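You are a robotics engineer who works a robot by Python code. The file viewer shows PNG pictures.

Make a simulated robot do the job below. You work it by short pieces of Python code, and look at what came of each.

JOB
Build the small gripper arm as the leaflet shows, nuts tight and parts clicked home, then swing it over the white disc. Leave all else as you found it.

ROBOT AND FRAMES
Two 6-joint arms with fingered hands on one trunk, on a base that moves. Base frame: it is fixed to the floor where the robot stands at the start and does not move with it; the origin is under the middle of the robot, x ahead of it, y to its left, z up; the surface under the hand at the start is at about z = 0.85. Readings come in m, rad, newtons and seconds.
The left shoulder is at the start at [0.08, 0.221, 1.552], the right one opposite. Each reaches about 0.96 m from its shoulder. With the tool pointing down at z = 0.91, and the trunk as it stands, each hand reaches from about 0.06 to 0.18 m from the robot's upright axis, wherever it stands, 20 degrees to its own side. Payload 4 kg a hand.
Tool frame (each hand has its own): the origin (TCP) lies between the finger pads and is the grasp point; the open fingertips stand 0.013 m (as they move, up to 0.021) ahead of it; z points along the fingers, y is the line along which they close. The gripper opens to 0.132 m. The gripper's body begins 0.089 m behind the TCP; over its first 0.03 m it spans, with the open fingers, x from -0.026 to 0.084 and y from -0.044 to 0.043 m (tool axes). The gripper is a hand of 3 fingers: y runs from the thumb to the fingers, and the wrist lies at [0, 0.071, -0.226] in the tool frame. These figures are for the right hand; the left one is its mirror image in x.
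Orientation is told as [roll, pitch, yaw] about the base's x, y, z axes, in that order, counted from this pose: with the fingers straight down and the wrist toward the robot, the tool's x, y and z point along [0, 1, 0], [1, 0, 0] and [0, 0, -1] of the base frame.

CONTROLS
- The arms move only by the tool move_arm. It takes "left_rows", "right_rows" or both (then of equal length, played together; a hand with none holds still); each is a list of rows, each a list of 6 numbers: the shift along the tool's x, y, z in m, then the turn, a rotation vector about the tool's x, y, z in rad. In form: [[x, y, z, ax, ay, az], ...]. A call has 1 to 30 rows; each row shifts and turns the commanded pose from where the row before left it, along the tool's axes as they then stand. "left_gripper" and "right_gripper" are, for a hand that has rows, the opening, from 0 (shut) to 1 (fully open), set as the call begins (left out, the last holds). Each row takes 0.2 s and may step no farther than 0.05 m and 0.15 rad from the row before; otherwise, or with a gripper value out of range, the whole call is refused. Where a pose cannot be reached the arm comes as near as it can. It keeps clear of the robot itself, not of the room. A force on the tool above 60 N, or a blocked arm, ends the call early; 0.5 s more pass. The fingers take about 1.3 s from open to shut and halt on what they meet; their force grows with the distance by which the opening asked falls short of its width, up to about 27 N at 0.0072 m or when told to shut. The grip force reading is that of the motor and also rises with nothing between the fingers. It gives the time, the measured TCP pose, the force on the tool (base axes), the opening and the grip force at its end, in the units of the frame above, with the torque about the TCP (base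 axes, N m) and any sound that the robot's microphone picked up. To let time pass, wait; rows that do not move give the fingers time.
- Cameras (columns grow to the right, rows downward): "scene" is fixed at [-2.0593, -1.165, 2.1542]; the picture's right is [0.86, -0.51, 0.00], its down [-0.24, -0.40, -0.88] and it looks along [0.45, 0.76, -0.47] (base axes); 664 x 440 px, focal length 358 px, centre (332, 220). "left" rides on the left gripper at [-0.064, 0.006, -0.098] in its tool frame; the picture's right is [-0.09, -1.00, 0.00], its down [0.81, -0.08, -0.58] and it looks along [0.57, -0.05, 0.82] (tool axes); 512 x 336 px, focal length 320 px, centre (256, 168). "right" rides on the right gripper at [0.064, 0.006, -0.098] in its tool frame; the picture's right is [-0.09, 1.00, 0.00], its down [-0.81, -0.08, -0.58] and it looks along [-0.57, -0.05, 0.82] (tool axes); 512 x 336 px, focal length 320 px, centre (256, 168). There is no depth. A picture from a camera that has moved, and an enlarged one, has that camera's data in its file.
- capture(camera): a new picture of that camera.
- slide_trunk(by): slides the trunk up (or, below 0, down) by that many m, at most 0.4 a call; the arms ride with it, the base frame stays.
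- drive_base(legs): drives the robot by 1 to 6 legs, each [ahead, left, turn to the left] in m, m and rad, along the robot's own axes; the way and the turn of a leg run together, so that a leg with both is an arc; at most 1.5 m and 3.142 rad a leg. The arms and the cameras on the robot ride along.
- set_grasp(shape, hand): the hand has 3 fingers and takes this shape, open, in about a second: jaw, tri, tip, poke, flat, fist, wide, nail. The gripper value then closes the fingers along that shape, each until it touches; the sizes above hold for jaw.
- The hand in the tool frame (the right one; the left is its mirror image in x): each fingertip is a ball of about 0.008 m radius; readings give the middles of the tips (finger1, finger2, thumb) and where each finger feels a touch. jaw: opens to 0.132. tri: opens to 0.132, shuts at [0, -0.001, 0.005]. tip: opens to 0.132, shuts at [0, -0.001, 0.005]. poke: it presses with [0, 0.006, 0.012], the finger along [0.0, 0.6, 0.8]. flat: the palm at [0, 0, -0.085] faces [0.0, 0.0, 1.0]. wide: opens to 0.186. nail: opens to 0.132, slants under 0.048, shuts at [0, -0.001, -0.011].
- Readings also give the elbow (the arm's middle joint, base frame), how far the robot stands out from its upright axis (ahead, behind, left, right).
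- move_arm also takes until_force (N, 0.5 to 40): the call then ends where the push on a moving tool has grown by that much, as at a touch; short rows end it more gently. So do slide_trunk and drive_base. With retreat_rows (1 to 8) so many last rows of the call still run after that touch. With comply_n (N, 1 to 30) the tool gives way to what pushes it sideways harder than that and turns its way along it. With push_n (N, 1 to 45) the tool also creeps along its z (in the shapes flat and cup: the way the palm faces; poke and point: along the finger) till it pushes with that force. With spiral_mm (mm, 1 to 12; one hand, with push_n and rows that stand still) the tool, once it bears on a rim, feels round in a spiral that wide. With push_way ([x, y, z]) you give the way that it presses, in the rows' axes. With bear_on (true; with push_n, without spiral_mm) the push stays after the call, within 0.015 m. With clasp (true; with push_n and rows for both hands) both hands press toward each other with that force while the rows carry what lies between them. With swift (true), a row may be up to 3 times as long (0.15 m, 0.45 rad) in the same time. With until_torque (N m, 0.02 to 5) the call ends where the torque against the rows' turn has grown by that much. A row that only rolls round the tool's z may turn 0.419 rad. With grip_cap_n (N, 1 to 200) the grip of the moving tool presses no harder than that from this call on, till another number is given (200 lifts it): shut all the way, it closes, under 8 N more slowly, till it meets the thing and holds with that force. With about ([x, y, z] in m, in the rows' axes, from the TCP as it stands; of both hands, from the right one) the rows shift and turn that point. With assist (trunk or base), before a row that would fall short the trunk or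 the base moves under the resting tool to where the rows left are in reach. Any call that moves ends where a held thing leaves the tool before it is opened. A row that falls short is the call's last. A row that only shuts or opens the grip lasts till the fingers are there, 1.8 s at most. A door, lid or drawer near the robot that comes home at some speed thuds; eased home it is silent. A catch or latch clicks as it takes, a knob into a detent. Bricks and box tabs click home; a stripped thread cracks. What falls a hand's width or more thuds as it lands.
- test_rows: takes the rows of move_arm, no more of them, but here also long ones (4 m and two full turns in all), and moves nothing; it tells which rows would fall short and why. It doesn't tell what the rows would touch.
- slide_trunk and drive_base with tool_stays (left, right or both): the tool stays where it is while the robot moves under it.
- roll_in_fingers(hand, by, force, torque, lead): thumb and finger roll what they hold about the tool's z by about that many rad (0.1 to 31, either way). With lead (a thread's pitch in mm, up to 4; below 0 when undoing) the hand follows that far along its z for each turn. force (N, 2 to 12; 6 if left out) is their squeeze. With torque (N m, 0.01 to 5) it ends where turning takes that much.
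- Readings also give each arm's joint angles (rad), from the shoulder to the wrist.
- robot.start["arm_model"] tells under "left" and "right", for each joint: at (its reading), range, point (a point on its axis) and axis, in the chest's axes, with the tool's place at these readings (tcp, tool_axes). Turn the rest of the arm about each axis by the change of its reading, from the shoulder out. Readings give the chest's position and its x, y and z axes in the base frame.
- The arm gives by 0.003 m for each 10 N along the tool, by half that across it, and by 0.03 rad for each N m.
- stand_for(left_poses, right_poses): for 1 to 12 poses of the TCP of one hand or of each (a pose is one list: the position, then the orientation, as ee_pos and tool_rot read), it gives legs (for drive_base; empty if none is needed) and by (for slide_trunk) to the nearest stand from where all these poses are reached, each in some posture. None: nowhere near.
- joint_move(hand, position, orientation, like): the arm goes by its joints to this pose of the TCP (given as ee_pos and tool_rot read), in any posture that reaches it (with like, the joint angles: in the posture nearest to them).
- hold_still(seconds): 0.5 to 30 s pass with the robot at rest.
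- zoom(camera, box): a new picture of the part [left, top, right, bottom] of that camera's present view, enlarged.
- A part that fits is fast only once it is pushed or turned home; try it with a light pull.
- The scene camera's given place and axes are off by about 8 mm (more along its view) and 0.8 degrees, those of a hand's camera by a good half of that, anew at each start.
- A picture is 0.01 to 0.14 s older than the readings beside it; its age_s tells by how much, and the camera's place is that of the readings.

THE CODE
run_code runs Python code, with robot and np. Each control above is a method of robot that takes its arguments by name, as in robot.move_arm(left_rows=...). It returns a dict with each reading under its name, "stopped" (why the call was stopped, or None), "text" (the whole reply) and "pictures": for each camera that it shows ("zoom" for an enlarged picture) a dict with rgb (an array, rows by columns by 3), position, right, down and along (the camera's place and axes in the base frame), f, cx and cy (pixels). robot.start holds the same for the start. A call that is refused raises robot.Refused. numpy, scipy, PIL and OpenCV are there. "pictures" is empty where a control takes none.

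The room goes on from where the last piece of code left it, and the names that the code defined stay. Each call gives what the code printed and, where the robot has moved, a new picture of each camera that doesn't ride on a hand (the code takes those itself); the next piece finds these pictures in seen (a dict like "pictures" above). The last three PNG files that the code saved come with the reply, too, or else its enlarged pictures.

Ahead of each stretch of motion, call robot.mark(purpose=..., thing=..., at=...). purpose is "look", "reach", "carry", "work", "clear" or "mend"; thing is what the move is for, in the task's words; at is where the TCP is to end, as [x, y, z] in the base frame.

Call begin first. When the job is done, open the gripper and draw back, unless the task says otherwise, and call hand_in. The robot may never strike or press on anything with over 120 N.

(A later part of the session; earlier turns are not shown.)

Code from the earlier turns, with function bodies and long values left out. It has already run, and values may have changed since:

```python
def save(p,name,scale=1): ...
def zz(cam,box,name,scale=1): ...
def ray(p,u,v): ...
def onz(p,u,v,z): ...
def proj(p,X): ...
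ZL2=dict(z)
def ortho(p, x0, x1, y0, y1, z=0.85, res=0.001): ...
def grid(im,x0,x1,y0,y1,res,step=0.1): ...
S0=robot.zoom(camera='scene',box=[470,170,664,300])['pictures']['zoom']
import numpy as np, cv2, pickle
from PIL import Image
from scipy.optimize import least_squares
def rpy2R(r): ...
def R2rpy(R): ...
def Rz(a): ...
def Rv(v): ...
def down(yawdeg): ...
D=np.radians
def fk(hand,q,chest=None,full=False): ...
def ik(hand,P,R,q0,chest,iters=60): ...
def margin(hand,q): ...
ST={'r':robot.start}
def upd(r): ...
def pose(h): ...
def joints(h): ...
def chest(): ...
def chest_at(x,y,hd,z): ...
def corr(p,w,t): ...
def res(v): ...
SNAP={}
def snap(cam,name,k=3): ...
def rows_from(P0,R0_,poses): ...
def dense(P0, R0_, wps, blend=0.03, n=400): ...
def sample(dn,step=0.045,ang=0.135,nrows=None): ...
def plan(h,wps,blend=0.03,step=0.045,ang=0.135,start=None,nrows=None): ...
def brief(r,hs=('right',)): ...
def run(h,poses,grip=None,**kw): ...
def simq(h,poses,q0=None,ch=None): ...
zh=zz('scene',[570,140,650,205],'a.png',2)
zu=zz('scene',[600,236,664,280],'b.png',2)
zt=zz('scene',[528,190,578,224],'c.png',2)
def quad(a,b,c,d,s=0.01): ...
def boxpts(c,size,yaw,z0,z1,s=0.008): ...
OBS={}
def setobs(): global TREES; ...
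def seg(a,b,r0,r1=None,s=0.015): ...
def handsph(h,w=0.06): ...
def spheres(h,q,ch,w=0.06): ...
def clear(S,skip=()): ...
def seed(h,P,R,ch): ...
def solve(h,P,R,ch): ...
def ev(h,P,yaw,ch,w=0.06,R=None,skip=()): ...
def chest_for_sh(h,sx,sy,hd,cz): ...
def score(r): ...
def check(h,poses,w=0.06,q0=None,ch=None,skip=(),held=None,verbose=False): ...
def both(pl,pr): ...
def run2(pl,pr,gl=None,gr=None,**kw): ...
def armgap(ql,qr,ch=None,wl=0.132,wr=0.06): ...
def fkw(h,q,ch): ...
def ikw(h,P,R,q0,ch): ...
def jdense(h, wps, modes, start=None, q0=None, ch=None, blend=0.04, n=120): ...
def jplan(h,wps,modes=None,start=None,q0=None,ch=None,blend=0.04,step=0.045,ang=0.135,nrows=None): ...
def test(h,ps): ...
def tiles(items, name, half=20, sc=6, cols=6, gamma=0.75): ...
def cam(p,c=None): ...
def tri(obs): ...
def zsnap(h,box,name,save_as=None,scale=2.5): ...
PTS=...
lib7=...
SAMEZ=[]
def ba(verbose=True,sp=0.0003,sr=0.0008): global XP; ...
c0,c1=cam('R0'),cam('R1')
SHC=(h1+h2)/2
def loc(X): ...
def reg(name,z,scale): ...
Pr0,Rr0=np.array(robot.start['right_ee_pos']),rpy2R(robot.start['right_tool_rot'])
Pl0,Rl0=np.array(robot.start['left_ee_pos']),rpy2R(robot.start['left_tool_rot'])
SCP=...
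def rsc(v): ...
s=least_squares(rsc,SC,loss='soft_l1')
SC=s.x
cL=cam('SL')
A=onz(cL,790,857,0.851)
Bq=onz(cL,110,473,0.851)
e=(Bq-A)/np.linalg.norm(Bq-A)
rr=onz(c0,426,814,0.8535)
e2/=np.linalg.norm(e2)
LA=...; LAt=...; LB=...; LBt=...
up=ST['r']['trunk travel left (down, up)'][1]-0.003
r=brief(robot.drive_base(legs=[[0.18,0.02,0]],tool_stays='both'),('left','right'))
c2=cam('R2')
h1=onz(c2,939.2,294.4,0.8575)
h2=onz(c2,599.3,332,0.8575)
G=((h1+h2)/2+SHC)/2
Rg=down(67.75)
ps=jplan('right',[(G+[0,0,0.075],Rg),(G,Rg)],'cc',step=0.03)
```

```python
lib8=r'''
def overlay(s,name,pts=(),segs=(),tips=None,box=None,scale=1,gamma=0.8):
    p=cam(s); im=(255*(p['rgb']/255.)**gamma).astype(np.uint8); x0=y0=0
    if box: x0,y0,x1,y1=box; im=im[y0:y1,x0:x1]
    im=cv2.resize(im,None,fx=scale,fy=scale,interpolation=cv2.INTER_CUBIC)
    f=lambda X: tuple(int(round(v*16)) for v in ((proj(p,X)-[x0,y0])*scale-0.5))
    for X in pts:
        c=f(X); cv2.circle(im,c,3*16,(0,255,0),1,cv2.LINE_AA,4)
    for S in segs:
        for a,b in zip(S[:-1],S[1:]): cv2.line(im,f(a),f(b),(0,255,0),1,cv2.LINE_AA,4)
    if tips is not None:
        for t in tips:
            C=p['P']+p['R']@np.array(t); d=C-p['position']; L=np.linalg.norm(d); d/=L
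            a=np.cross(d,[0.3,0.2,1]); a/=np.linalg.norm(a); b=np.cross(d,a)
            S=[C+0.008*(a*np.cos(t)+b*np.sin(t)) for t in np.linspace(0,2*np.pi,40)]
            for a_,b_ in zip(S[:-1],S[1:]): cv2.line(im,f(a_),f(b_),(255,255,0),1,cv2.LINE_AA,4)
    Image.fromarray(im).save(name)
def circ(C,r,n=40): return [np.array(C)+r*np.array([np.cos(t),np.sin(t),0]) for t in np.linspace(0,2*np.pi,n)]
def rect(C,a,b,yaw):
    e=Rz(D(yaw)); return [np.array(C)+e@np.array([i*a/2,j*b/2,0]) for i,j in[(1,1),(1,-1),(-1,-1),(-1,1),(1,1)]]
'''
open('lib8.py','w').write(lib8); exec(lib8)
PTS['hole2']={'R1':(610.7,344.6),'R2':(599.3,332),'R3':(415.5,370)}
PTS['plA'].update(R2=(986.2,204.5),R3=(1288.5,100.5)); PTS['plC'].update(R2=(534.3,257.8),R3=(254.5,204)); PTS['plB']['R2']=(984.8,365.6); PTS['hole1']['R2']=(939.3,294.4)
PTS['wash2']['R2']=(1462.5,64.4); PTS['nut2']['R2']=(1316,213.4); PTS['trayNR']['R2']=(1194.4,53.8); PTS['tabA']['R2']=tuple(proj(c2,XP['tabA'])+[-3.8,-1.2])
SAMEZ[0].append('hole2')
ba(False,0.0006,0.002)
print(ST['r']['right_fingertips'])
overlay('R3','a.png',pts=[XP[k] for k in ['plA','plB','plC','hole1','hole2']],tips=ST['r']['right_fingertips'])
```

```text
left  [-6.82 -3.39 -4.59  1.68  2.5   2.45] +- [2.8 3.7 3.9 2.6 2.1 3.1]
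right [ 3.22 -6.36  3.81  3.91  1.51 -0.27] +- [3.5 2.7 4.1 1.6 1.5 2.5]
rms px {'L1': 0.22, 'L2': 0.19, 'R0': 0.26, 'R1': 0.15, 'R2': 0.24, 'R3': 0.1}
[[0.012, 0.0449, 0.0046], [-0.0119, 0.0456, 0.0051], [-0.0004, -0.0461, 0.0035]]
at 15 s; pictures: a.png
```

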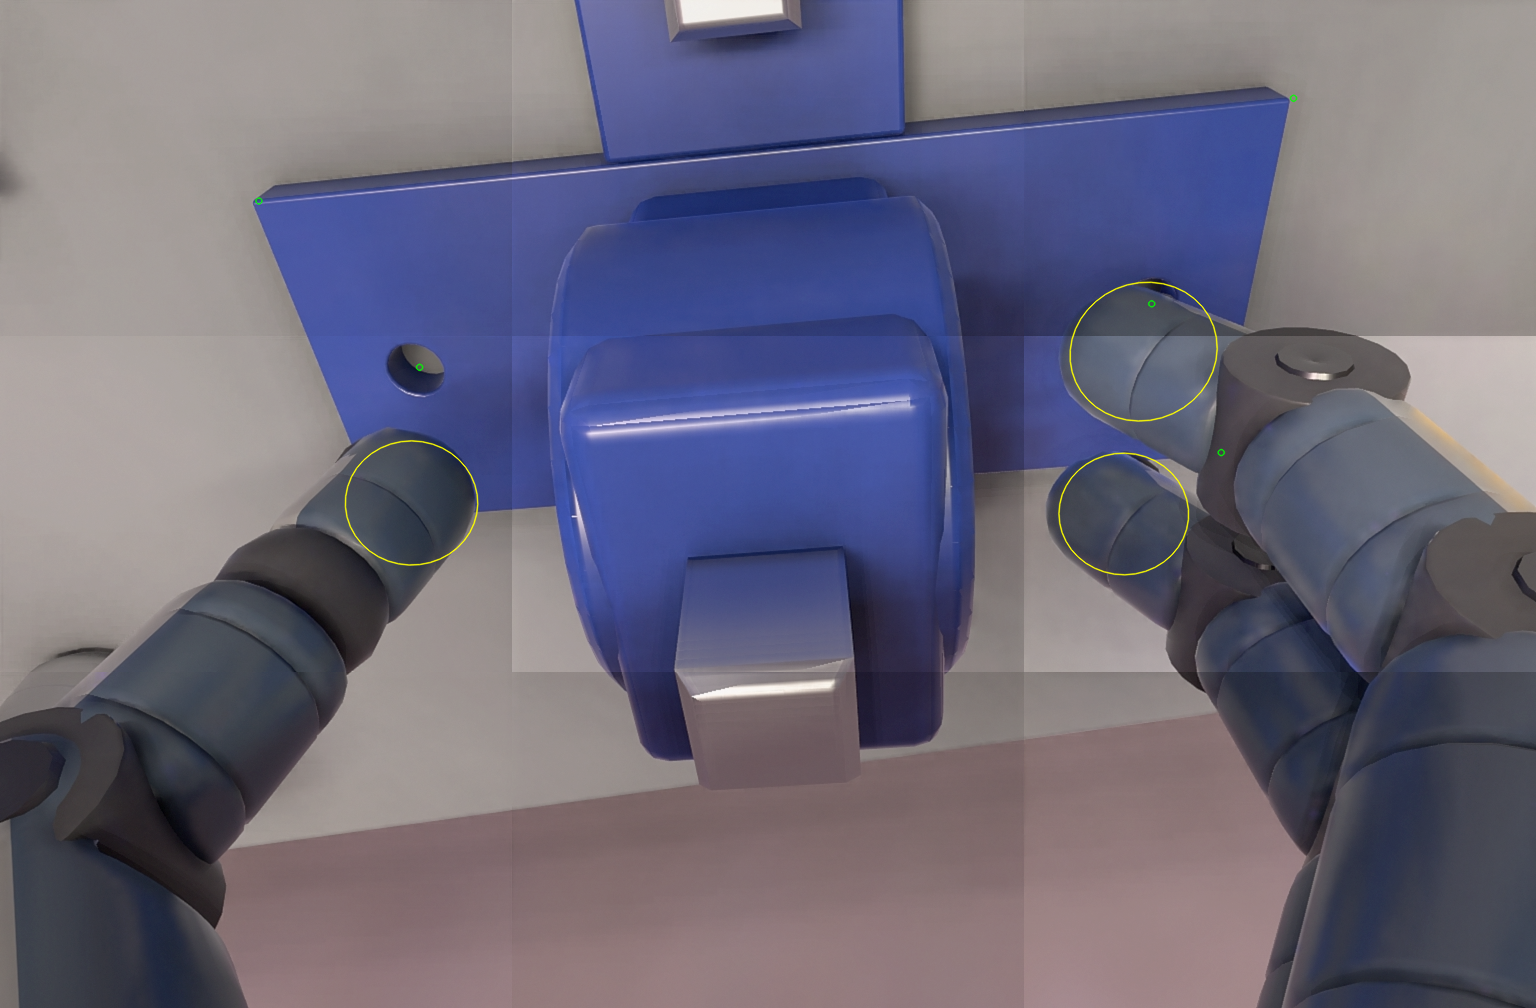

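```python
Z6=[0.,0,0,0,0,0]
r=brief(robot.move_arm(right_rows=[Z6],right_gripper=0.0)); print(r['right_fingertips'])
snap('right','R4')
OBS.pop('shoulder'); OBS['tray']=boxpts((0.764,-0.266),(0.15,0.08),73.5,0.85,0.875); OBS['palm']=boxpts((0.765,-0.115),(0.1,0.05),-38,0.85,0.885); OBS['wrist']=boxpts((0.87,-0.025),(0.07,0.03),5,0.85,0.90); OBS['lid']=boxpts((0.63,-0.197),(0.04,0.04),0,0.85,0.88)
OBS['can']=boxpts((0.722,-0.64),(0.036,0.036),0,0.85,0.905)
OBS['tt']=np.vstack([boxpts((0.692,0.115),(0.15,0.15),74,0.85,0.897),boxpts((0.75,0.099),(0.006,0.006),0,0.897,0.921),boxpts((0.634,0.131),(0.006,0.006),0,0.897,0.921)]); setobs()
TC=(XP['stud1']+XP['stud2'])/2; dl=XP['stud2']-XP['stud1']; PSI=np.degrees(np.arctan2(dl[1],dl[0])); print(TC,PSI,np.linalg.norm(dl))
held=np.array([[x,y,0.05,0.006] for x in(-0.03,0.03) for y in np.linspace(-0.075,0.075,7)]+[[0.078,y,0.05,0.006] for y in(-0.022,0.022)])
P0,R0_=pose('right'); H1=np.array([TC[0],TC[1],0.9205+0.0545+0.02])
ps=jplan('right',[(P0+[0,0,0.075],R0_),(np.array([0.72,-0.2,1.03]),down(105)),(H1+[0,0,0.02],down(PSI)),(H1,down(PSI))],'cjjc')
q=check('right',ps,0.045,held=held,verbose=True); test('right',ps); print(armgap(joints('left'),q))
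```

```text
> right joints allow a turn about the tool's z of: [0.524, -1.222]
 t=18.1 right pos [0.713, -0.4815, 0.9029] rpy [ 0.1 -0.2 67.5] F [0.0, -0.5, 0.2] M [0.11, -0.03, 0.03] w 0.0392 gf 26.8
    {'right_mean force': [-0.11, 0.23, 0.0], 'right_touch': [[0.0117, 0.0245, 0.0043], [-0.0123, 0.0242, 0.0046], [-0.0004, -0.0197, 0.0025]]}
[[0.0123, 0.0289, 0.0052], [-0.0124, 0.0284, 0.0045], [0.0, -0.0249, 0.0023]]
[0.6931 0.1148 0.9197] 164.23857751698225 0.12010064673508548
0 [ 0.713  -0.4815  0.9295] [ 0.43  0.42  0.    0.97 -0.71 -1.41 -1.48] m0.59 c0.024 elbow e0.0000
1 [ 0.7172 -0.469   0.9704] [ 0.4   0.38  0.    1.16 -0.7  -1.52 -1.58] m0.48 c0.033 elbow e0.0000
2 [ 0.7283 -0.43    0.986 ] [ 0.32  0.34  0.    1.26 -0.7  -1.57 -1.63] m0.44 c0.049 leaflet e0.0000
3 [ 0.7365 -0.3871  0.9931] [ 0.24  0.31  0.    1.32 -0.7  -1.59 -1.66] m0.42 c0.044 leaflet e0.0000
4 [ 0.7403 -0.3436  1.0007] [ 0.15  0.28  0.    1.4  -0.7  -1.61 -1.69] m0.40 c0.041 leaflet e0.0000
5 [ 0.7395 -0.3     1.0088] [ 0.06  0.24  0.    1.47 -0.7  -1.63 -1.72] m0.38 c0.037 leaflet e0.0000
6 [ 0.7341 -0.2569  1.0175] [-0.03  0.21  0.    1.54 -0.7  -1.65 -1.75] m0.36 c0.035 leaflet e0.0000
7 [ 0.7264 -0.214   1.0255] [-0.13  0.18  0.    1.6  -0.7  -1.67 -1.78] m0.34 c0.036 leaflet e0.0000
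8 [ 0.7263 -0.1716  1.0279] [-0.22  0.17  0.    1.61 -0.69 -1.65 -1.82] m0.36 c0.037 leaflet e0.0000
9 [ 0.7318 -0.1327  1.0258] [-0.29  0.19  0.    1.59 -0.68 -1.61 -1.86] m0.40 c0.038 leaflet e0.0000
10 [ 0.7343 -0.0929  1.0236] [-0.37  0.21  0.    1.56 -0.67 -1.56 -1.89] m0.44 c0.039 leaflet e0.0000
11 [ 0.7334 -0.0522  1.0215] [-0.45  0.23  0.    1.53 -0.65 -1.52 -1.93] m0.49 c0.041 leaflet e0.0000
12 [ 0.7289 -0.0108  1.0196] [-0.52  0.24  0.    1.5  -0.64 -1.48 -1.97] m0.53 c0.044 leaflet e0.0000
13 [0.7207 0.0309 1.0179] [-0.6   0.26  0.    1.47 -0.63 -1.43 -2.01] m0.57 c0.044 motor e0.0000
14 [0.7086 0.0726 1.0164] [-0.68  0.28  0.    1.44 -0.61 -1.39 -2.04] m0.62 c0.040 tt e0.0000
15 [0.6962 0.1074 1.0101] [-0.74  0.29  0.    1.4  -0.61 -1.34 -2.07] m0.67 c0.038 tt e0.0000
16 [0.6931 0.1148 0.995 ] [-0.75  0.3   0.    1.35 -0.61 -1.3  -2.05] m0.71 c0.030 handle e0.0000
right: 17 rows, ikerr 0.0000, margin 0.34 @7, clear 0.024 elbow @0, dq 0.19
  test: every row is in reach
0.09326314938287196
at 18 s; pictures: scene, R4.png
```

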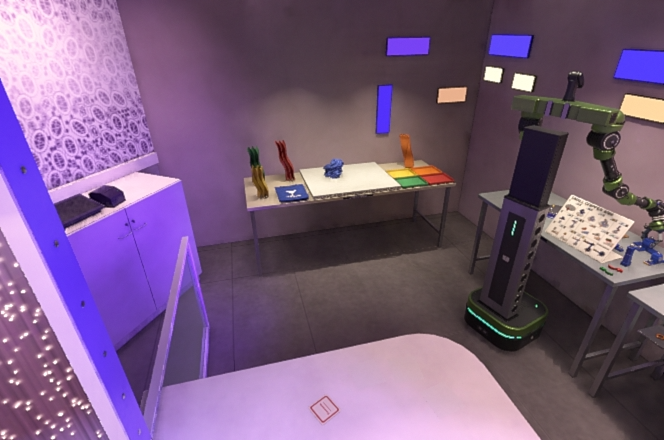

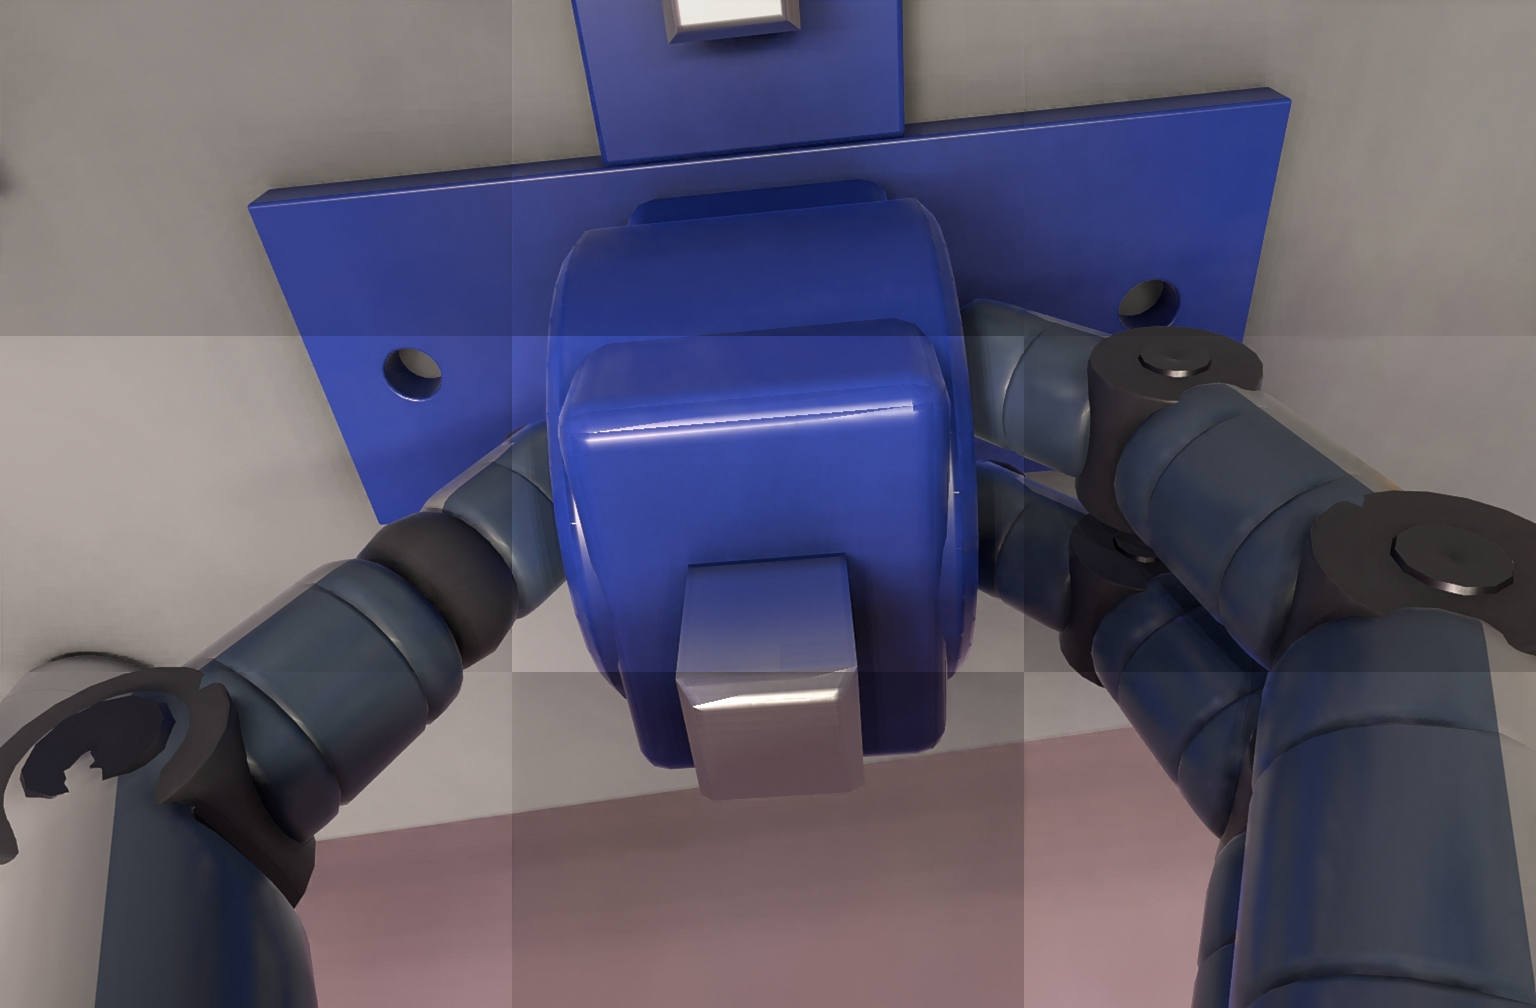

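```python
robot.mark(purpose='carry',thing='shoulder onto the turntable studs',at=[TC[0],TC[1],0.951])
r=run('right',ps); print(r['right_fingertips'])
snap('right','R5'); snap('left','L3')
```

```text
> right joints allow a turn about the tool's z of: [1.396, -0.698]
 t=22.7 right pos [0.6893, 0.114, 0.9921] rpy [  0.2   0.5 164.5] F [0.3, 0.4, -4.1] M [0.01, 0.02, -0.01] w 0.0391 gf 26.9
    {'right_touch': [[0.0117, 0.0238, 0.0052], [-0.0124, 0.024, 0.0051], [0.0001, -0.0204, 0.0034]]}
[[0.0123, 0.0289, 0.0052], [-0.0124, 0.0284, 0.0045], [0.0, -0.0249, 0.0023]]
at 23 s; pictures: scene, R5.png, L3.png
```

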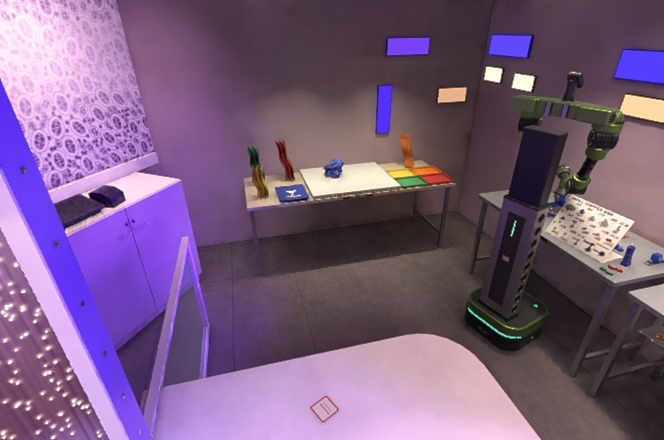

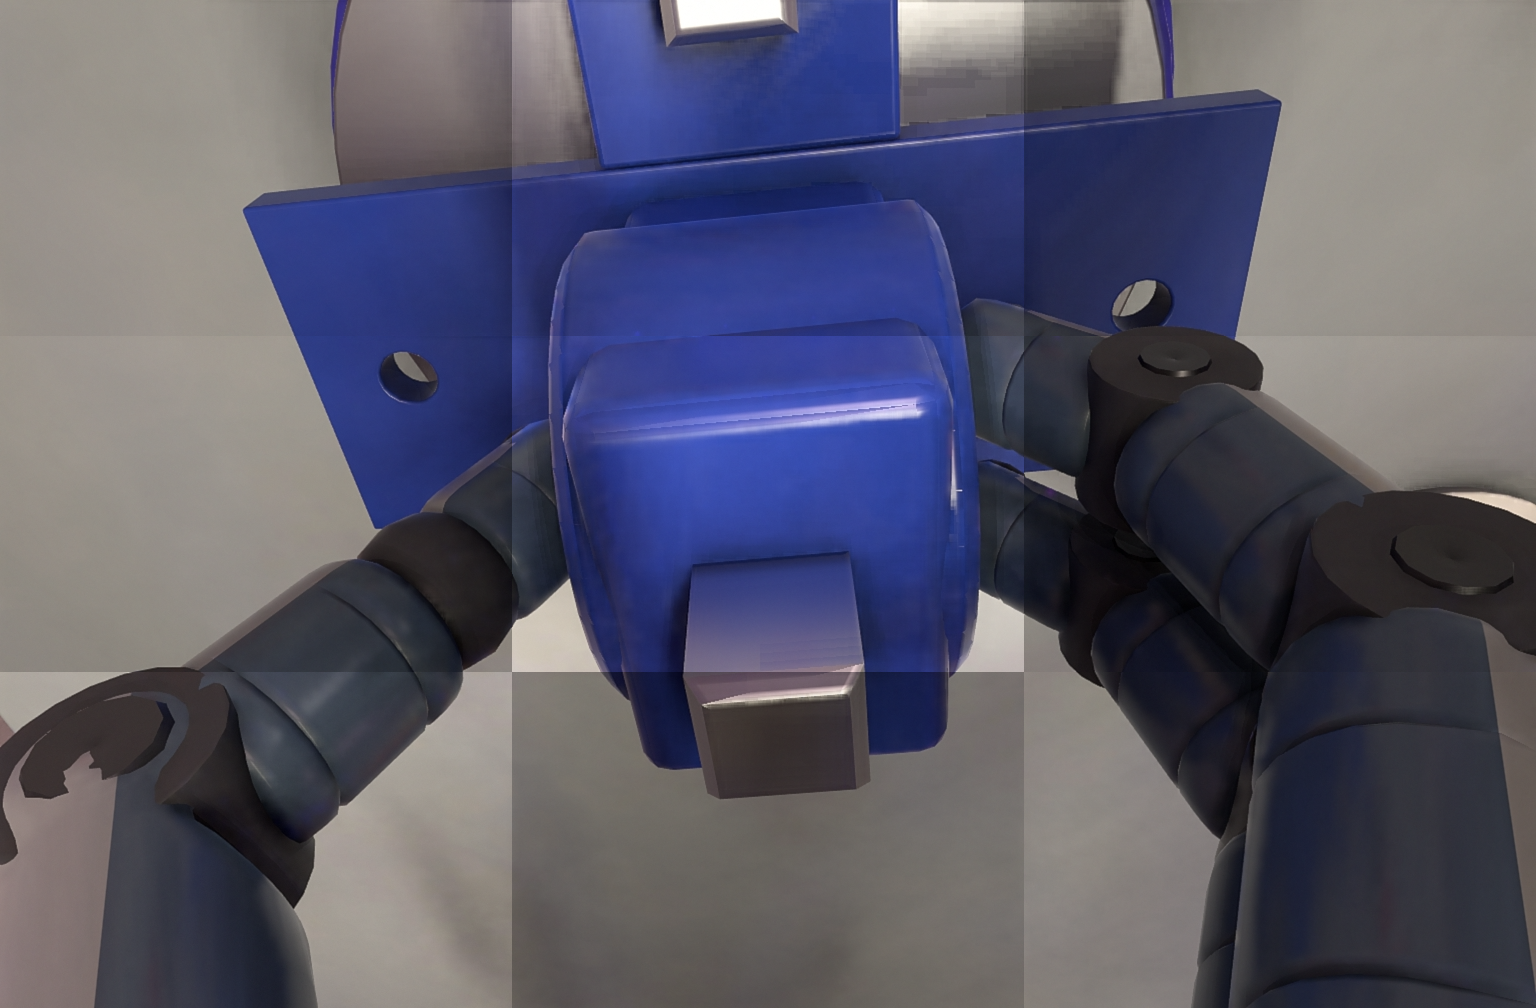

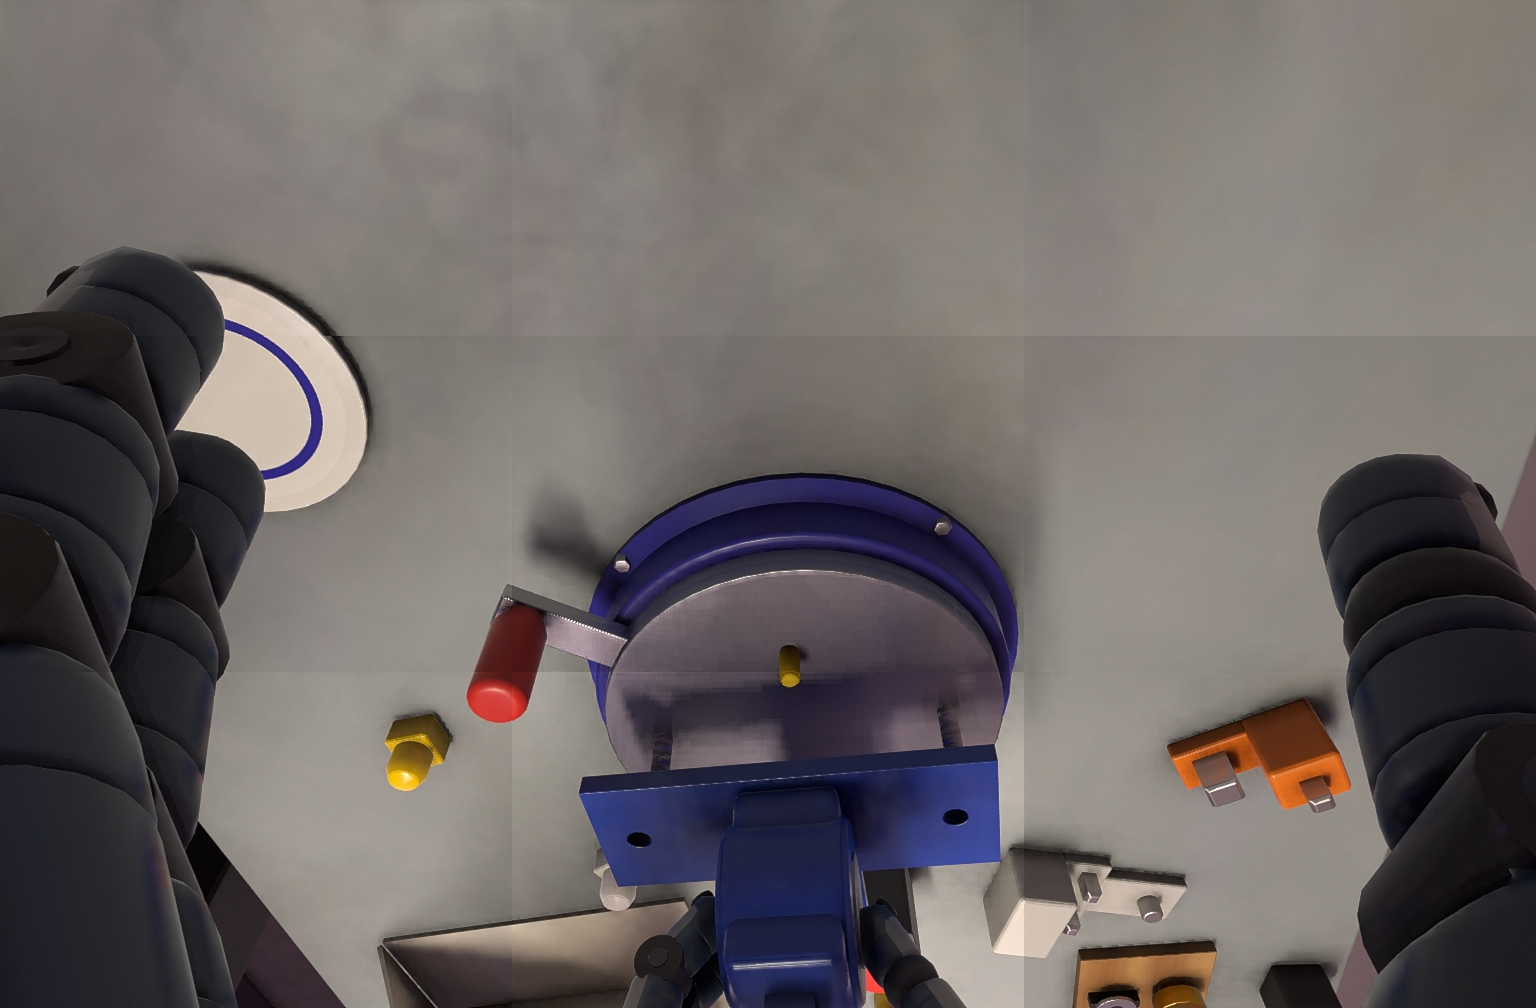

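```python
new={'hA':{'R5':(409,377),'L3':(956,817)},'hB':{'R5':(1143,305),'L3':(639,840)},'cA':{'R5':(243,210),'L3':(1000,862)},'cB':{'R5':(1281,103),'L3':(619,886)},'cC':{'R5':(375,528),'L3':(997,759)},'cD':{'L3':(579,793)}}
st={k:tuple(proj(cam('L3'),XP[k])) for k in ['bolt1','bolt2','pin','wpeg','wpeg2','ppeg','trayNL','trayFL']}
it=[(s,k,*uv) for k,o in new.items() for s,uv in o.items()]+[('L3',k,*uv) for k,uv in st.items()]
tiles([i for i in it if not(i[0]=='R5' and i[1][0]=='h')],'a.png'); tiles([i for i in it if (i[0]=='R5' and i[1][0]=='h')],'b.png',half=40,sc=5,cols=2)
print(st)
```

```text
{'bolt1': (np.float64(941.6840403929389), np.float64(528.677563287881)), 'bolt2': (np.float64(620.9091421772799), np.float64(566.3995415240759)), 'pin': (np.float64(788.6367154495176), np.float64(681.591292704268)), 'wpeg': (np.float64(1227.0173557084217), np.float64(795.9052578685863)), 'wpeg2': (np.float64(1325.1469268667233), np.float64(807.2420587392182)), 'ppeg': (np.float64(1153.3492378867243), np.float64(918.3775071653051)), 'trayNL': (np.float64(1080.8197120698528), np.float64(961.2700495646677)), 'trayFL': (np.float64(1218.4603361383163), np.float64(952.7029149765037))}
at 23 s; pictures: a.png, b.png
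```

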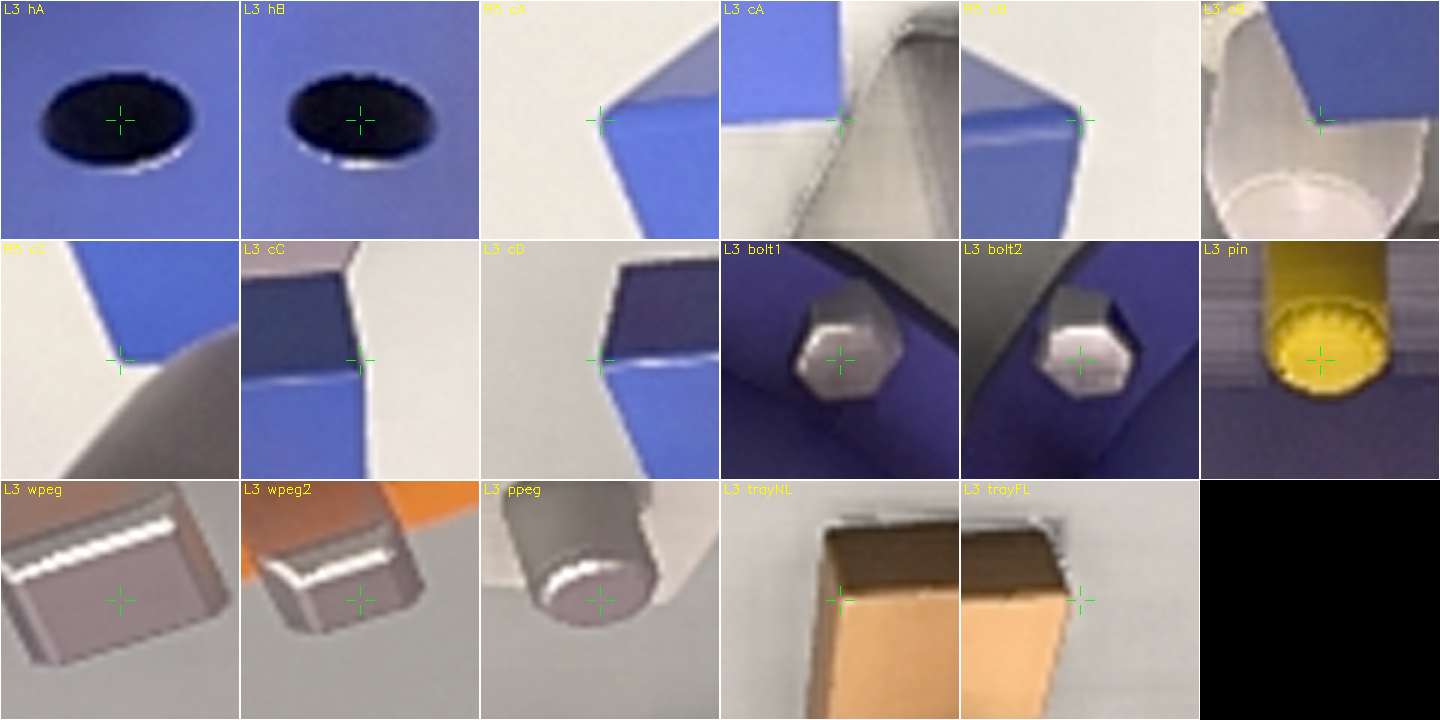

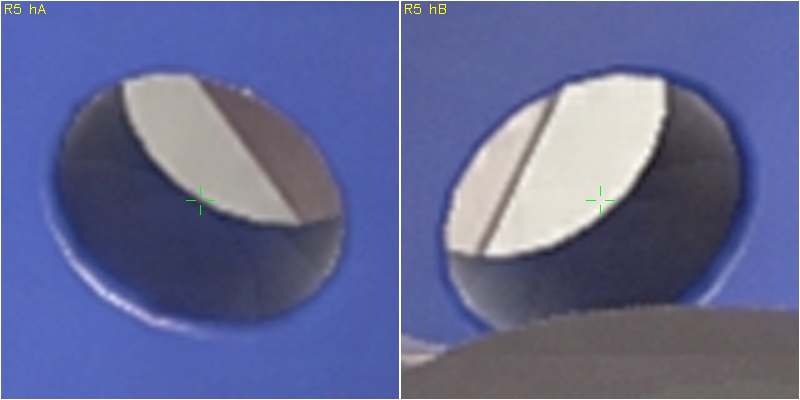

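```python
cor=[(-0.6,0),(-0.3,0.1),(-0.8,0.4),(0.3,-0.2),(-0.3,-0.3),(0.5,0.2),(0.8,-1),(-0.3,0.6),(0,0.9),(0.7,2),(-0.2,1.3),(0.2,0.5),(0.8,0),(1.3,-0.3),(-1,-1),(-0.9,-0.9),(-0.7,-0.7),(-0.3,0),(-1.5,-1.2)]
print([(i[0],i[1]) for i in it])
for (s,k,u,v),c in zip(it,cor): PTS.setdefault(k,{})[s]=(u+c[0],v+c[1])
lib7=lib7.replace("        return np.concatenate(out)","        for a,b,c_,d_ in SAMED: out.append([(np.linalg.norm(X[keys.index(a)]-X[keys.index(b)])-np.linalg.norm(X[keys.index(c_)]-X[keys.index(d_)]))/0.00015])\n        return np.concatenate(out)").replace("SAMEZ=[]; KNOWNZ={}; DPOSE={}","").replace("sp=0.0003,sr=0.0008","sp=0.0006,sr=0.002").replace("global XP;","global XP,DP; DP=dict(zip(gs,dp));")
open('lib7.py','w').write(lib7); exec(lib7)
SAMED=[('hA','hB','hole1','hole2'),('cA','cB','plA','plC'),('cA','cC','plA','plB'),('stud1','stud2','hole1','hole2')]
ba(False)
for k in ['hA','hB','cA','cB','cC','stud1','stud2','pin','hole1']: print(k,XP[k])
for g,d in DP.items(): print(g[0],np.array(g[1]),np.round(d*1000,1))
print('A',XP['stud1']-XP['hA'],'B',XP['stud2']-XP['hB'])
n=np.cross(XP['cB']-XP['cA'],XP['cC']-XP['cA']); n/=np.linalg.norm(n); print('normal',n)
```

```text
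[('R5', 'hA'), ('L3', 'hA'), ('R5', 'hB'), ('L3', 'hB'), ('R5', 'cA'), ('L3', 'cA'), ('R5', 'cB'), ('L3', 'cB'), ('R5', 'cC'), ('L3', 'cC'), ('L3', 'cD'), ('L3', 'bolt1'), ('L3', 'bolt2'), ('L3', 'pin'), ('L3', 'wpeg'), ('L3', 'wpeg2'), ('L3', 'ppeg'), ('L3', 'trayNL'), ('L3', 'trayFL')]
left  [-6.01 -1.47 -4.88  1.3   1.76  4.3 ] +- [2.4 3.  3.  1.5 1.5 2.4]
right [ 3.82 -5.99  2.82  2.5   2.38  0.9 ] +- [3.2 2.6 2.9 0.9 1.  2.1]
rms px {'L1': 0.22, 'L2': 0.22, 'L3': 0.21, 'R0': 0.27, 'R1': 0.15, 'R2': 0.24, 'R3': 0.1, 'R5': 0.08}
hA [0.7486 0.1008 0.9487]
hB [0.6327 0.1325 0.9456]
cA [0.7558 0.068  0.9491]
cB [0.6096 0.1085 0.9452]
cC [0.7717 0.1253 0.9492]
stud1 [0.7517 0.0974 0.9182]
stud2 [0.6361 0.1301 0.9182]
pin [0.7054 0.154  0.9102]
hole1 [ 0.7386 -0.4246  0.8565]
left [0.7182 0.1301 1.2516] [ 1.1 -0.7 -0.1  0.1  0.2  0.2]
left [0.7811 0.3393 1.0794] [-0.1  0.2  0.7  0.2 -0.7 -0.5]
left [0.7839 0.341  1.0788] [-0.7 -0.3  0.3 -0.2  0.3  0.3]
right [ 0.6427 -0.4437  1.0725] [-2.3  1.3  0.4 -0.2 -0.5 -0.3]
right [ 0.6512 -0.4416  1.0736] [-0.1 -0.7 -1.3  0.1 -0.2  0.2]
right [ 0.6758 -0.1374  1.0485] [-0.3 -0.7  1.   0.1  0.1  0.1]
right [0.6893 0.114  0.9921] [ 0.3  0.1  0.  -0.1  0.1 -0. ]
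right [ 0.7121 -0.4805  0.9041] [ 1.1  0.1 -0.4 -0.1  0.5  0.1]
A [ 0.0032 -0.0033 -0.0305] B [ 0.0034 -0.0025 -0.0274]
normal [ 0.0252 -0.0045 -0.9997]
at 23 s; pictures: none, as the robot has not moved
```

```python
def frame(o,x,z):
    z=z/np.linalg.norm(z); x=x-z*(x@z); x/=np.linalg.norm(x); return np.array(o),np.array([x,np.cross(z,x),z]).T
def tool_for(h,cur,tgt):
    # tool pose that takes the held frame 'cur' to 'tgt'
    P,R=pose(h); Rd=tgt[1]@cur[1].T
    return tgt[0]+Rd@(P-cur[0]),Rd@R
UP=np.array([0,0,1.])
cur=frame((XP['hA']+XP['hB'])/2,XP['hA']-XP['hB'],-n)
SM=(XP['stud1']+XP['stud2'])/2
tgt=frame(SM+[0,0,0.008+0.003],XP['stud1']-XP['stud2'],UP)
T=tool_for('right',cur,tgt); print(T[0],np.degrees(R2rpy(T[1])))
ps=plan('right',[T],step=0.008); check('right',ps,0.045); run('right',ps)
snap('right','R6'); snap('left','L4')
```

```text
[0.6937 0.1109 0.9742] [  0.3077  -0.9482 164.0749]
right: 4 rows, ikerr 0.0000, margin 0.72 @0, clear 0.042 leaflet @3, dq 0.02
  > right joints allow a turn about the tool's z of: [5.236, -0.698]
 t=23.9 right pos [0.6946, 0.112, 0.9757] rpy [  0.5  -1.4 164.2] F [0.1, 0.1, -3.4] M [-0.01, -0.04, -0.03] w 0.0391 gf 27.3
    {'right_touch': [[0.0117, 0.0231, 0.0054], [-0.012, 0.0239, 0.0051], [0.0004, -0.02, 0.0036]]}
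at 24 s; pictures: scene, R6.png, L4.png
```

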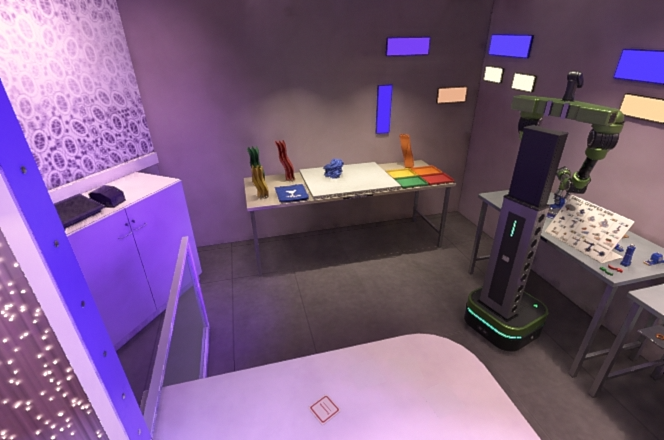

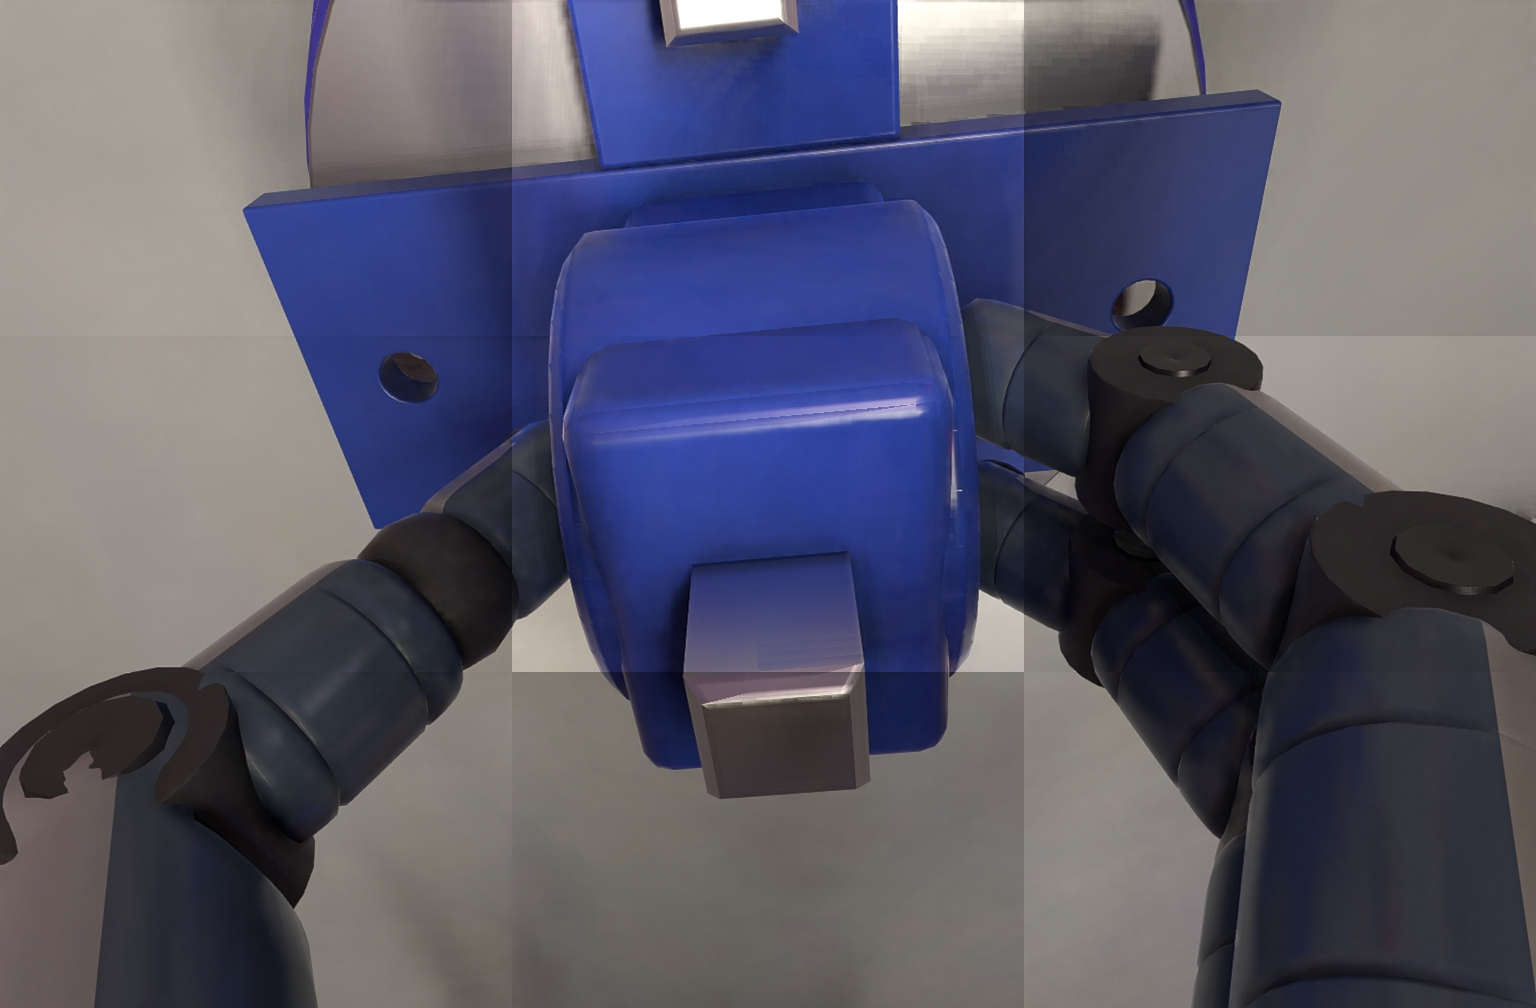

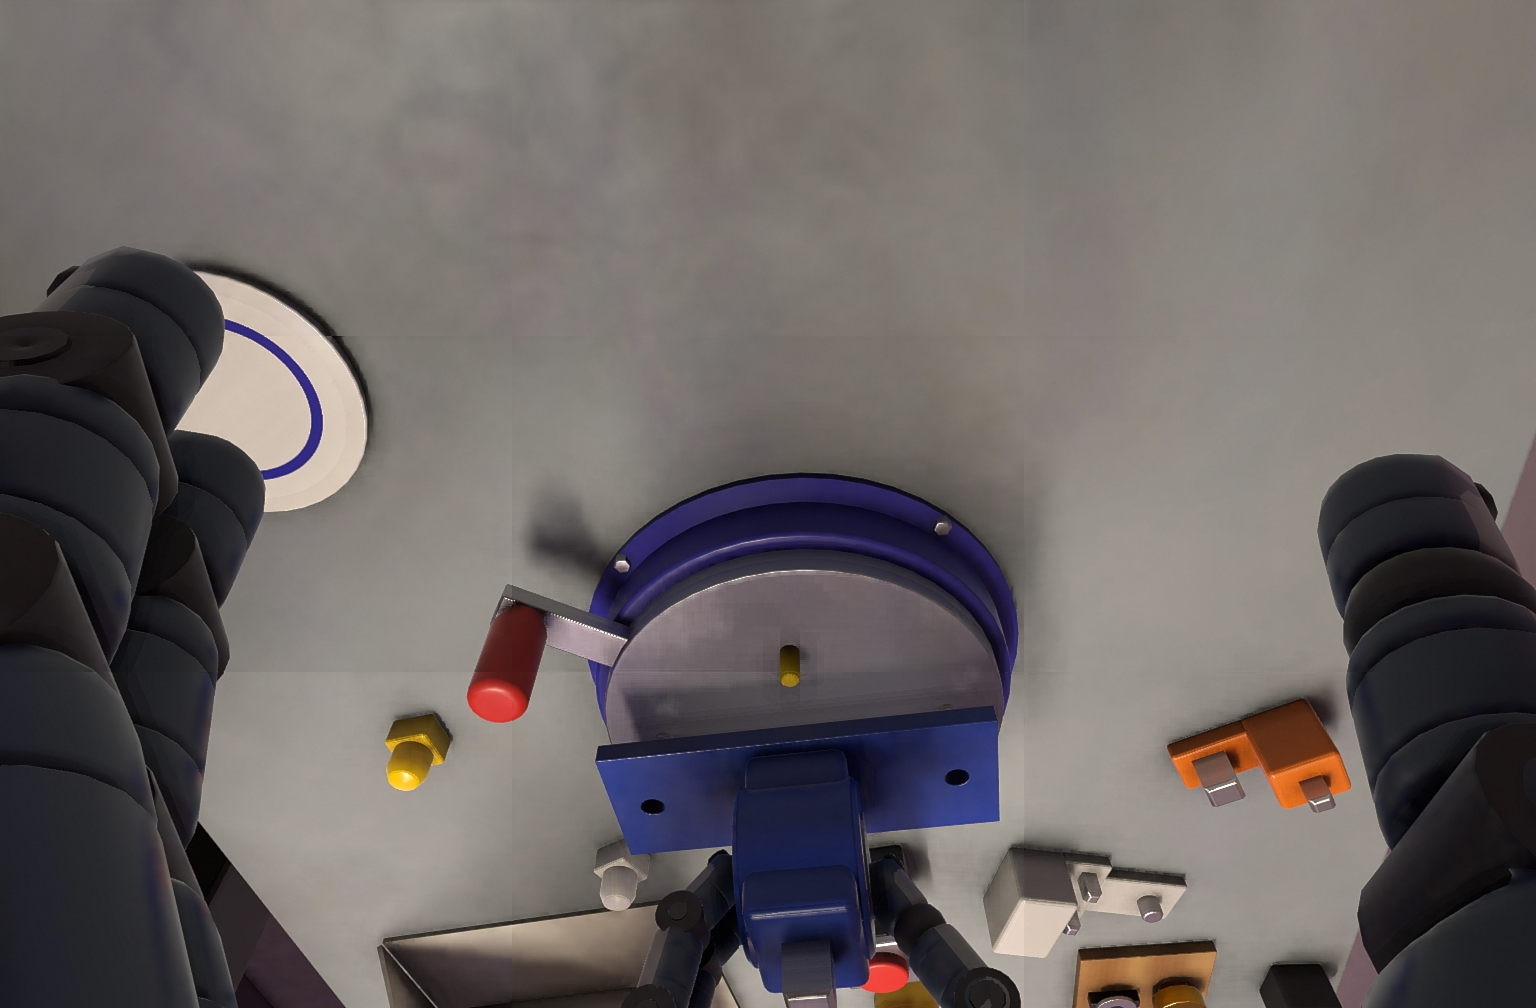

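```python
new={'hA':(957,777),'hB':(652,806.5),'cA':(999,821),'cB':(632,854),'cC':(996,720),'cD':(596,761)}
tiles([('L4',k,*uv) for k,uv in new.items()],'a.png')
zsnap('right',[116,110,160,140],'t1','b.png',1.2); zsnap('right',[358,86,402,116],'t2','c.png',1.2)
```

```text
at 24 s; pictures: a.png, b.png, c.png
```

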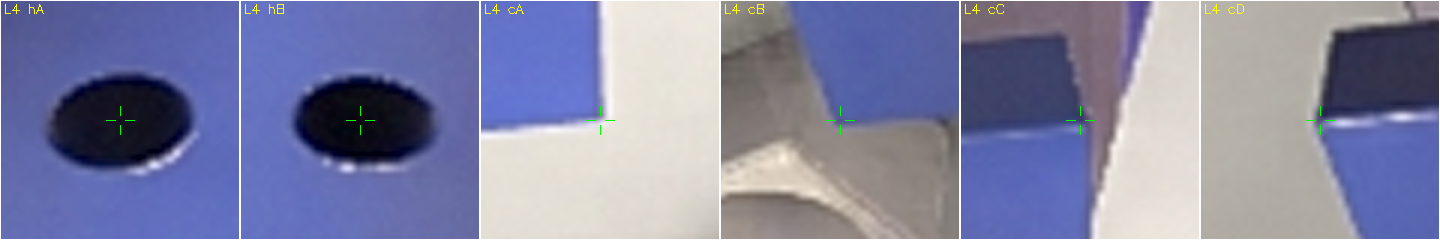

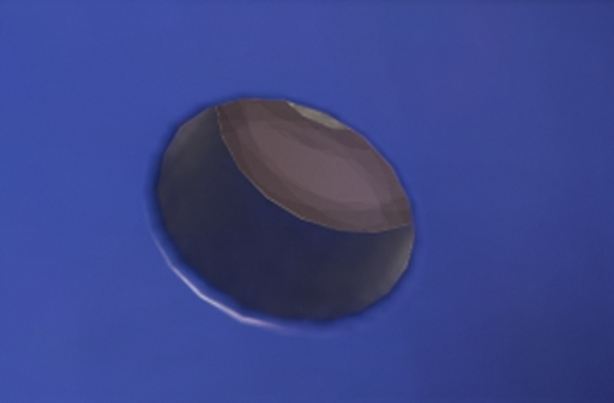

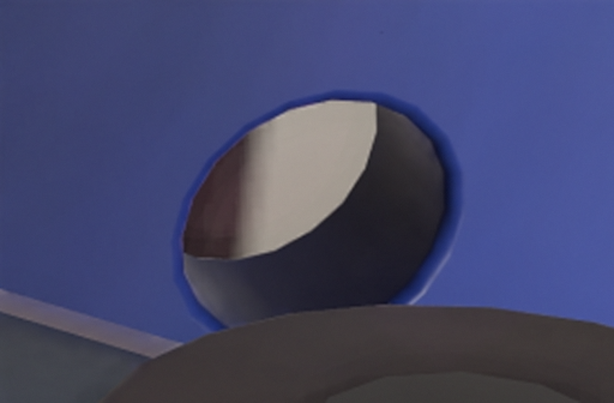

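```python
cor=dict(hA=(0.1,0.3),hB=(0.8,0.1),cA=(0.3,0.3),cB=(-0.5,0.9),cC=(1.2,1.0))
for k,c in cor.items(): PTS[k+'2']={'R6':PTS[k]['R5'],'L4':(new[k][0]+c[0],new[k][1]+c[1])}
SAMED+=[('hA2','hB2','hole1','hole2'),('cA2','cB2','plA','plC'),('cA2','cC2','plA','plB')]
ba(False)
print('A',XP['stud1']-XP['hA2'],'B',XP['stud2']-XP['hB2'])
n=np.cross(XP['cB2']-XP['cA2'],XP['cC2']-XP['cA2']); n/=np.linalg.norm(n); print('normal',n)
def camd(s):
    p=SNAP[s]; d=DP.get((p['cam'],tuple(p['P'])),np.zeros(6)); return corr(cam(s),d[:3],d[3:])
print(proj(camd('t1'),XP['stud1']),proj(camd('t2'),XP['stud2']),XP['stud1'],XP['stud2'])
```

```text
left  [-6.33 -1.1  -5.01  1.21  2.19  4.15] +- [2.4 2.9 2.8 1.5 1.5 2.3]
right [ 4.01 -6.27  2.78  2.54  2.22  0.73] +- [3.2 2.5 2.8 0.9 0.9 2.1]
rms px {'L1': 0.23, 'L2': 0.21, 'L3': 0.22, 'L4': 0.14, 'R0': 0.27, 'R1': 0.15, 'R2': 0.23, 'R3': 0.11, 'R5': 0.08, 'R6': 0.07}
A [ 0.0015 -0.0007 -0.0108] B [ 0.0015 -0.0007 -0.0115]
normal [-0.0063  0.0018 -1.    ]
[319.1761  80.547 ] [171.718   88.4755] [0.7516 0.0976 0.9183] [0.6359 0.1302 0.9183]
at 24 s; pictures: none, as the robot has not moved
```

```python
P,R_=pose('right'); Rn=Rv([0,0.004,0])@R_
P1=P+[0.0012,-0.001,-0.0005]
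ps=[(P1,Rn),(P1+[0,0,-0.001],Rn)]+[(P1+[0,0,-0.001-0.004*i],Rn) for i in range(1,9)]
r=run('right',ps,until_force=7)
print('went down',P[2]-pose('right')[0][2])
zsnap('left',[180,180,360,300],'t1','a.png',2.5)
```

```text
STOPPED: stopped in row 10 (right hand): the force on the tool changed by as much as was asked; the commanded pose now lies on the row's line, as far along as the tool got
  > right joints allow a turn about the tool's z of: [1.571, -0.698]
  > stopped in row 10 (right hand): the force on the tool changed by as much as was asked; the commanded pose now lies on the row's line, as far along as the tool got
 t=26.7 right pos [0.6953, 0.111, 0.9473] rpy [  0.3  -1.3 164.2] F [-2.4, -0.1, -2.4] M [-0.05, -0.13, 0.05] w 0.0391 gf 27.2
    {'right_touch': [[0.0119, 0.0241, 0.0056], [-0.0112, 0.0236, 0.0047], [-0.0001, -0.0202, 0.0042]]}
went down 0.02839999999999998
at 27 s; pictures: scene, a.png
```

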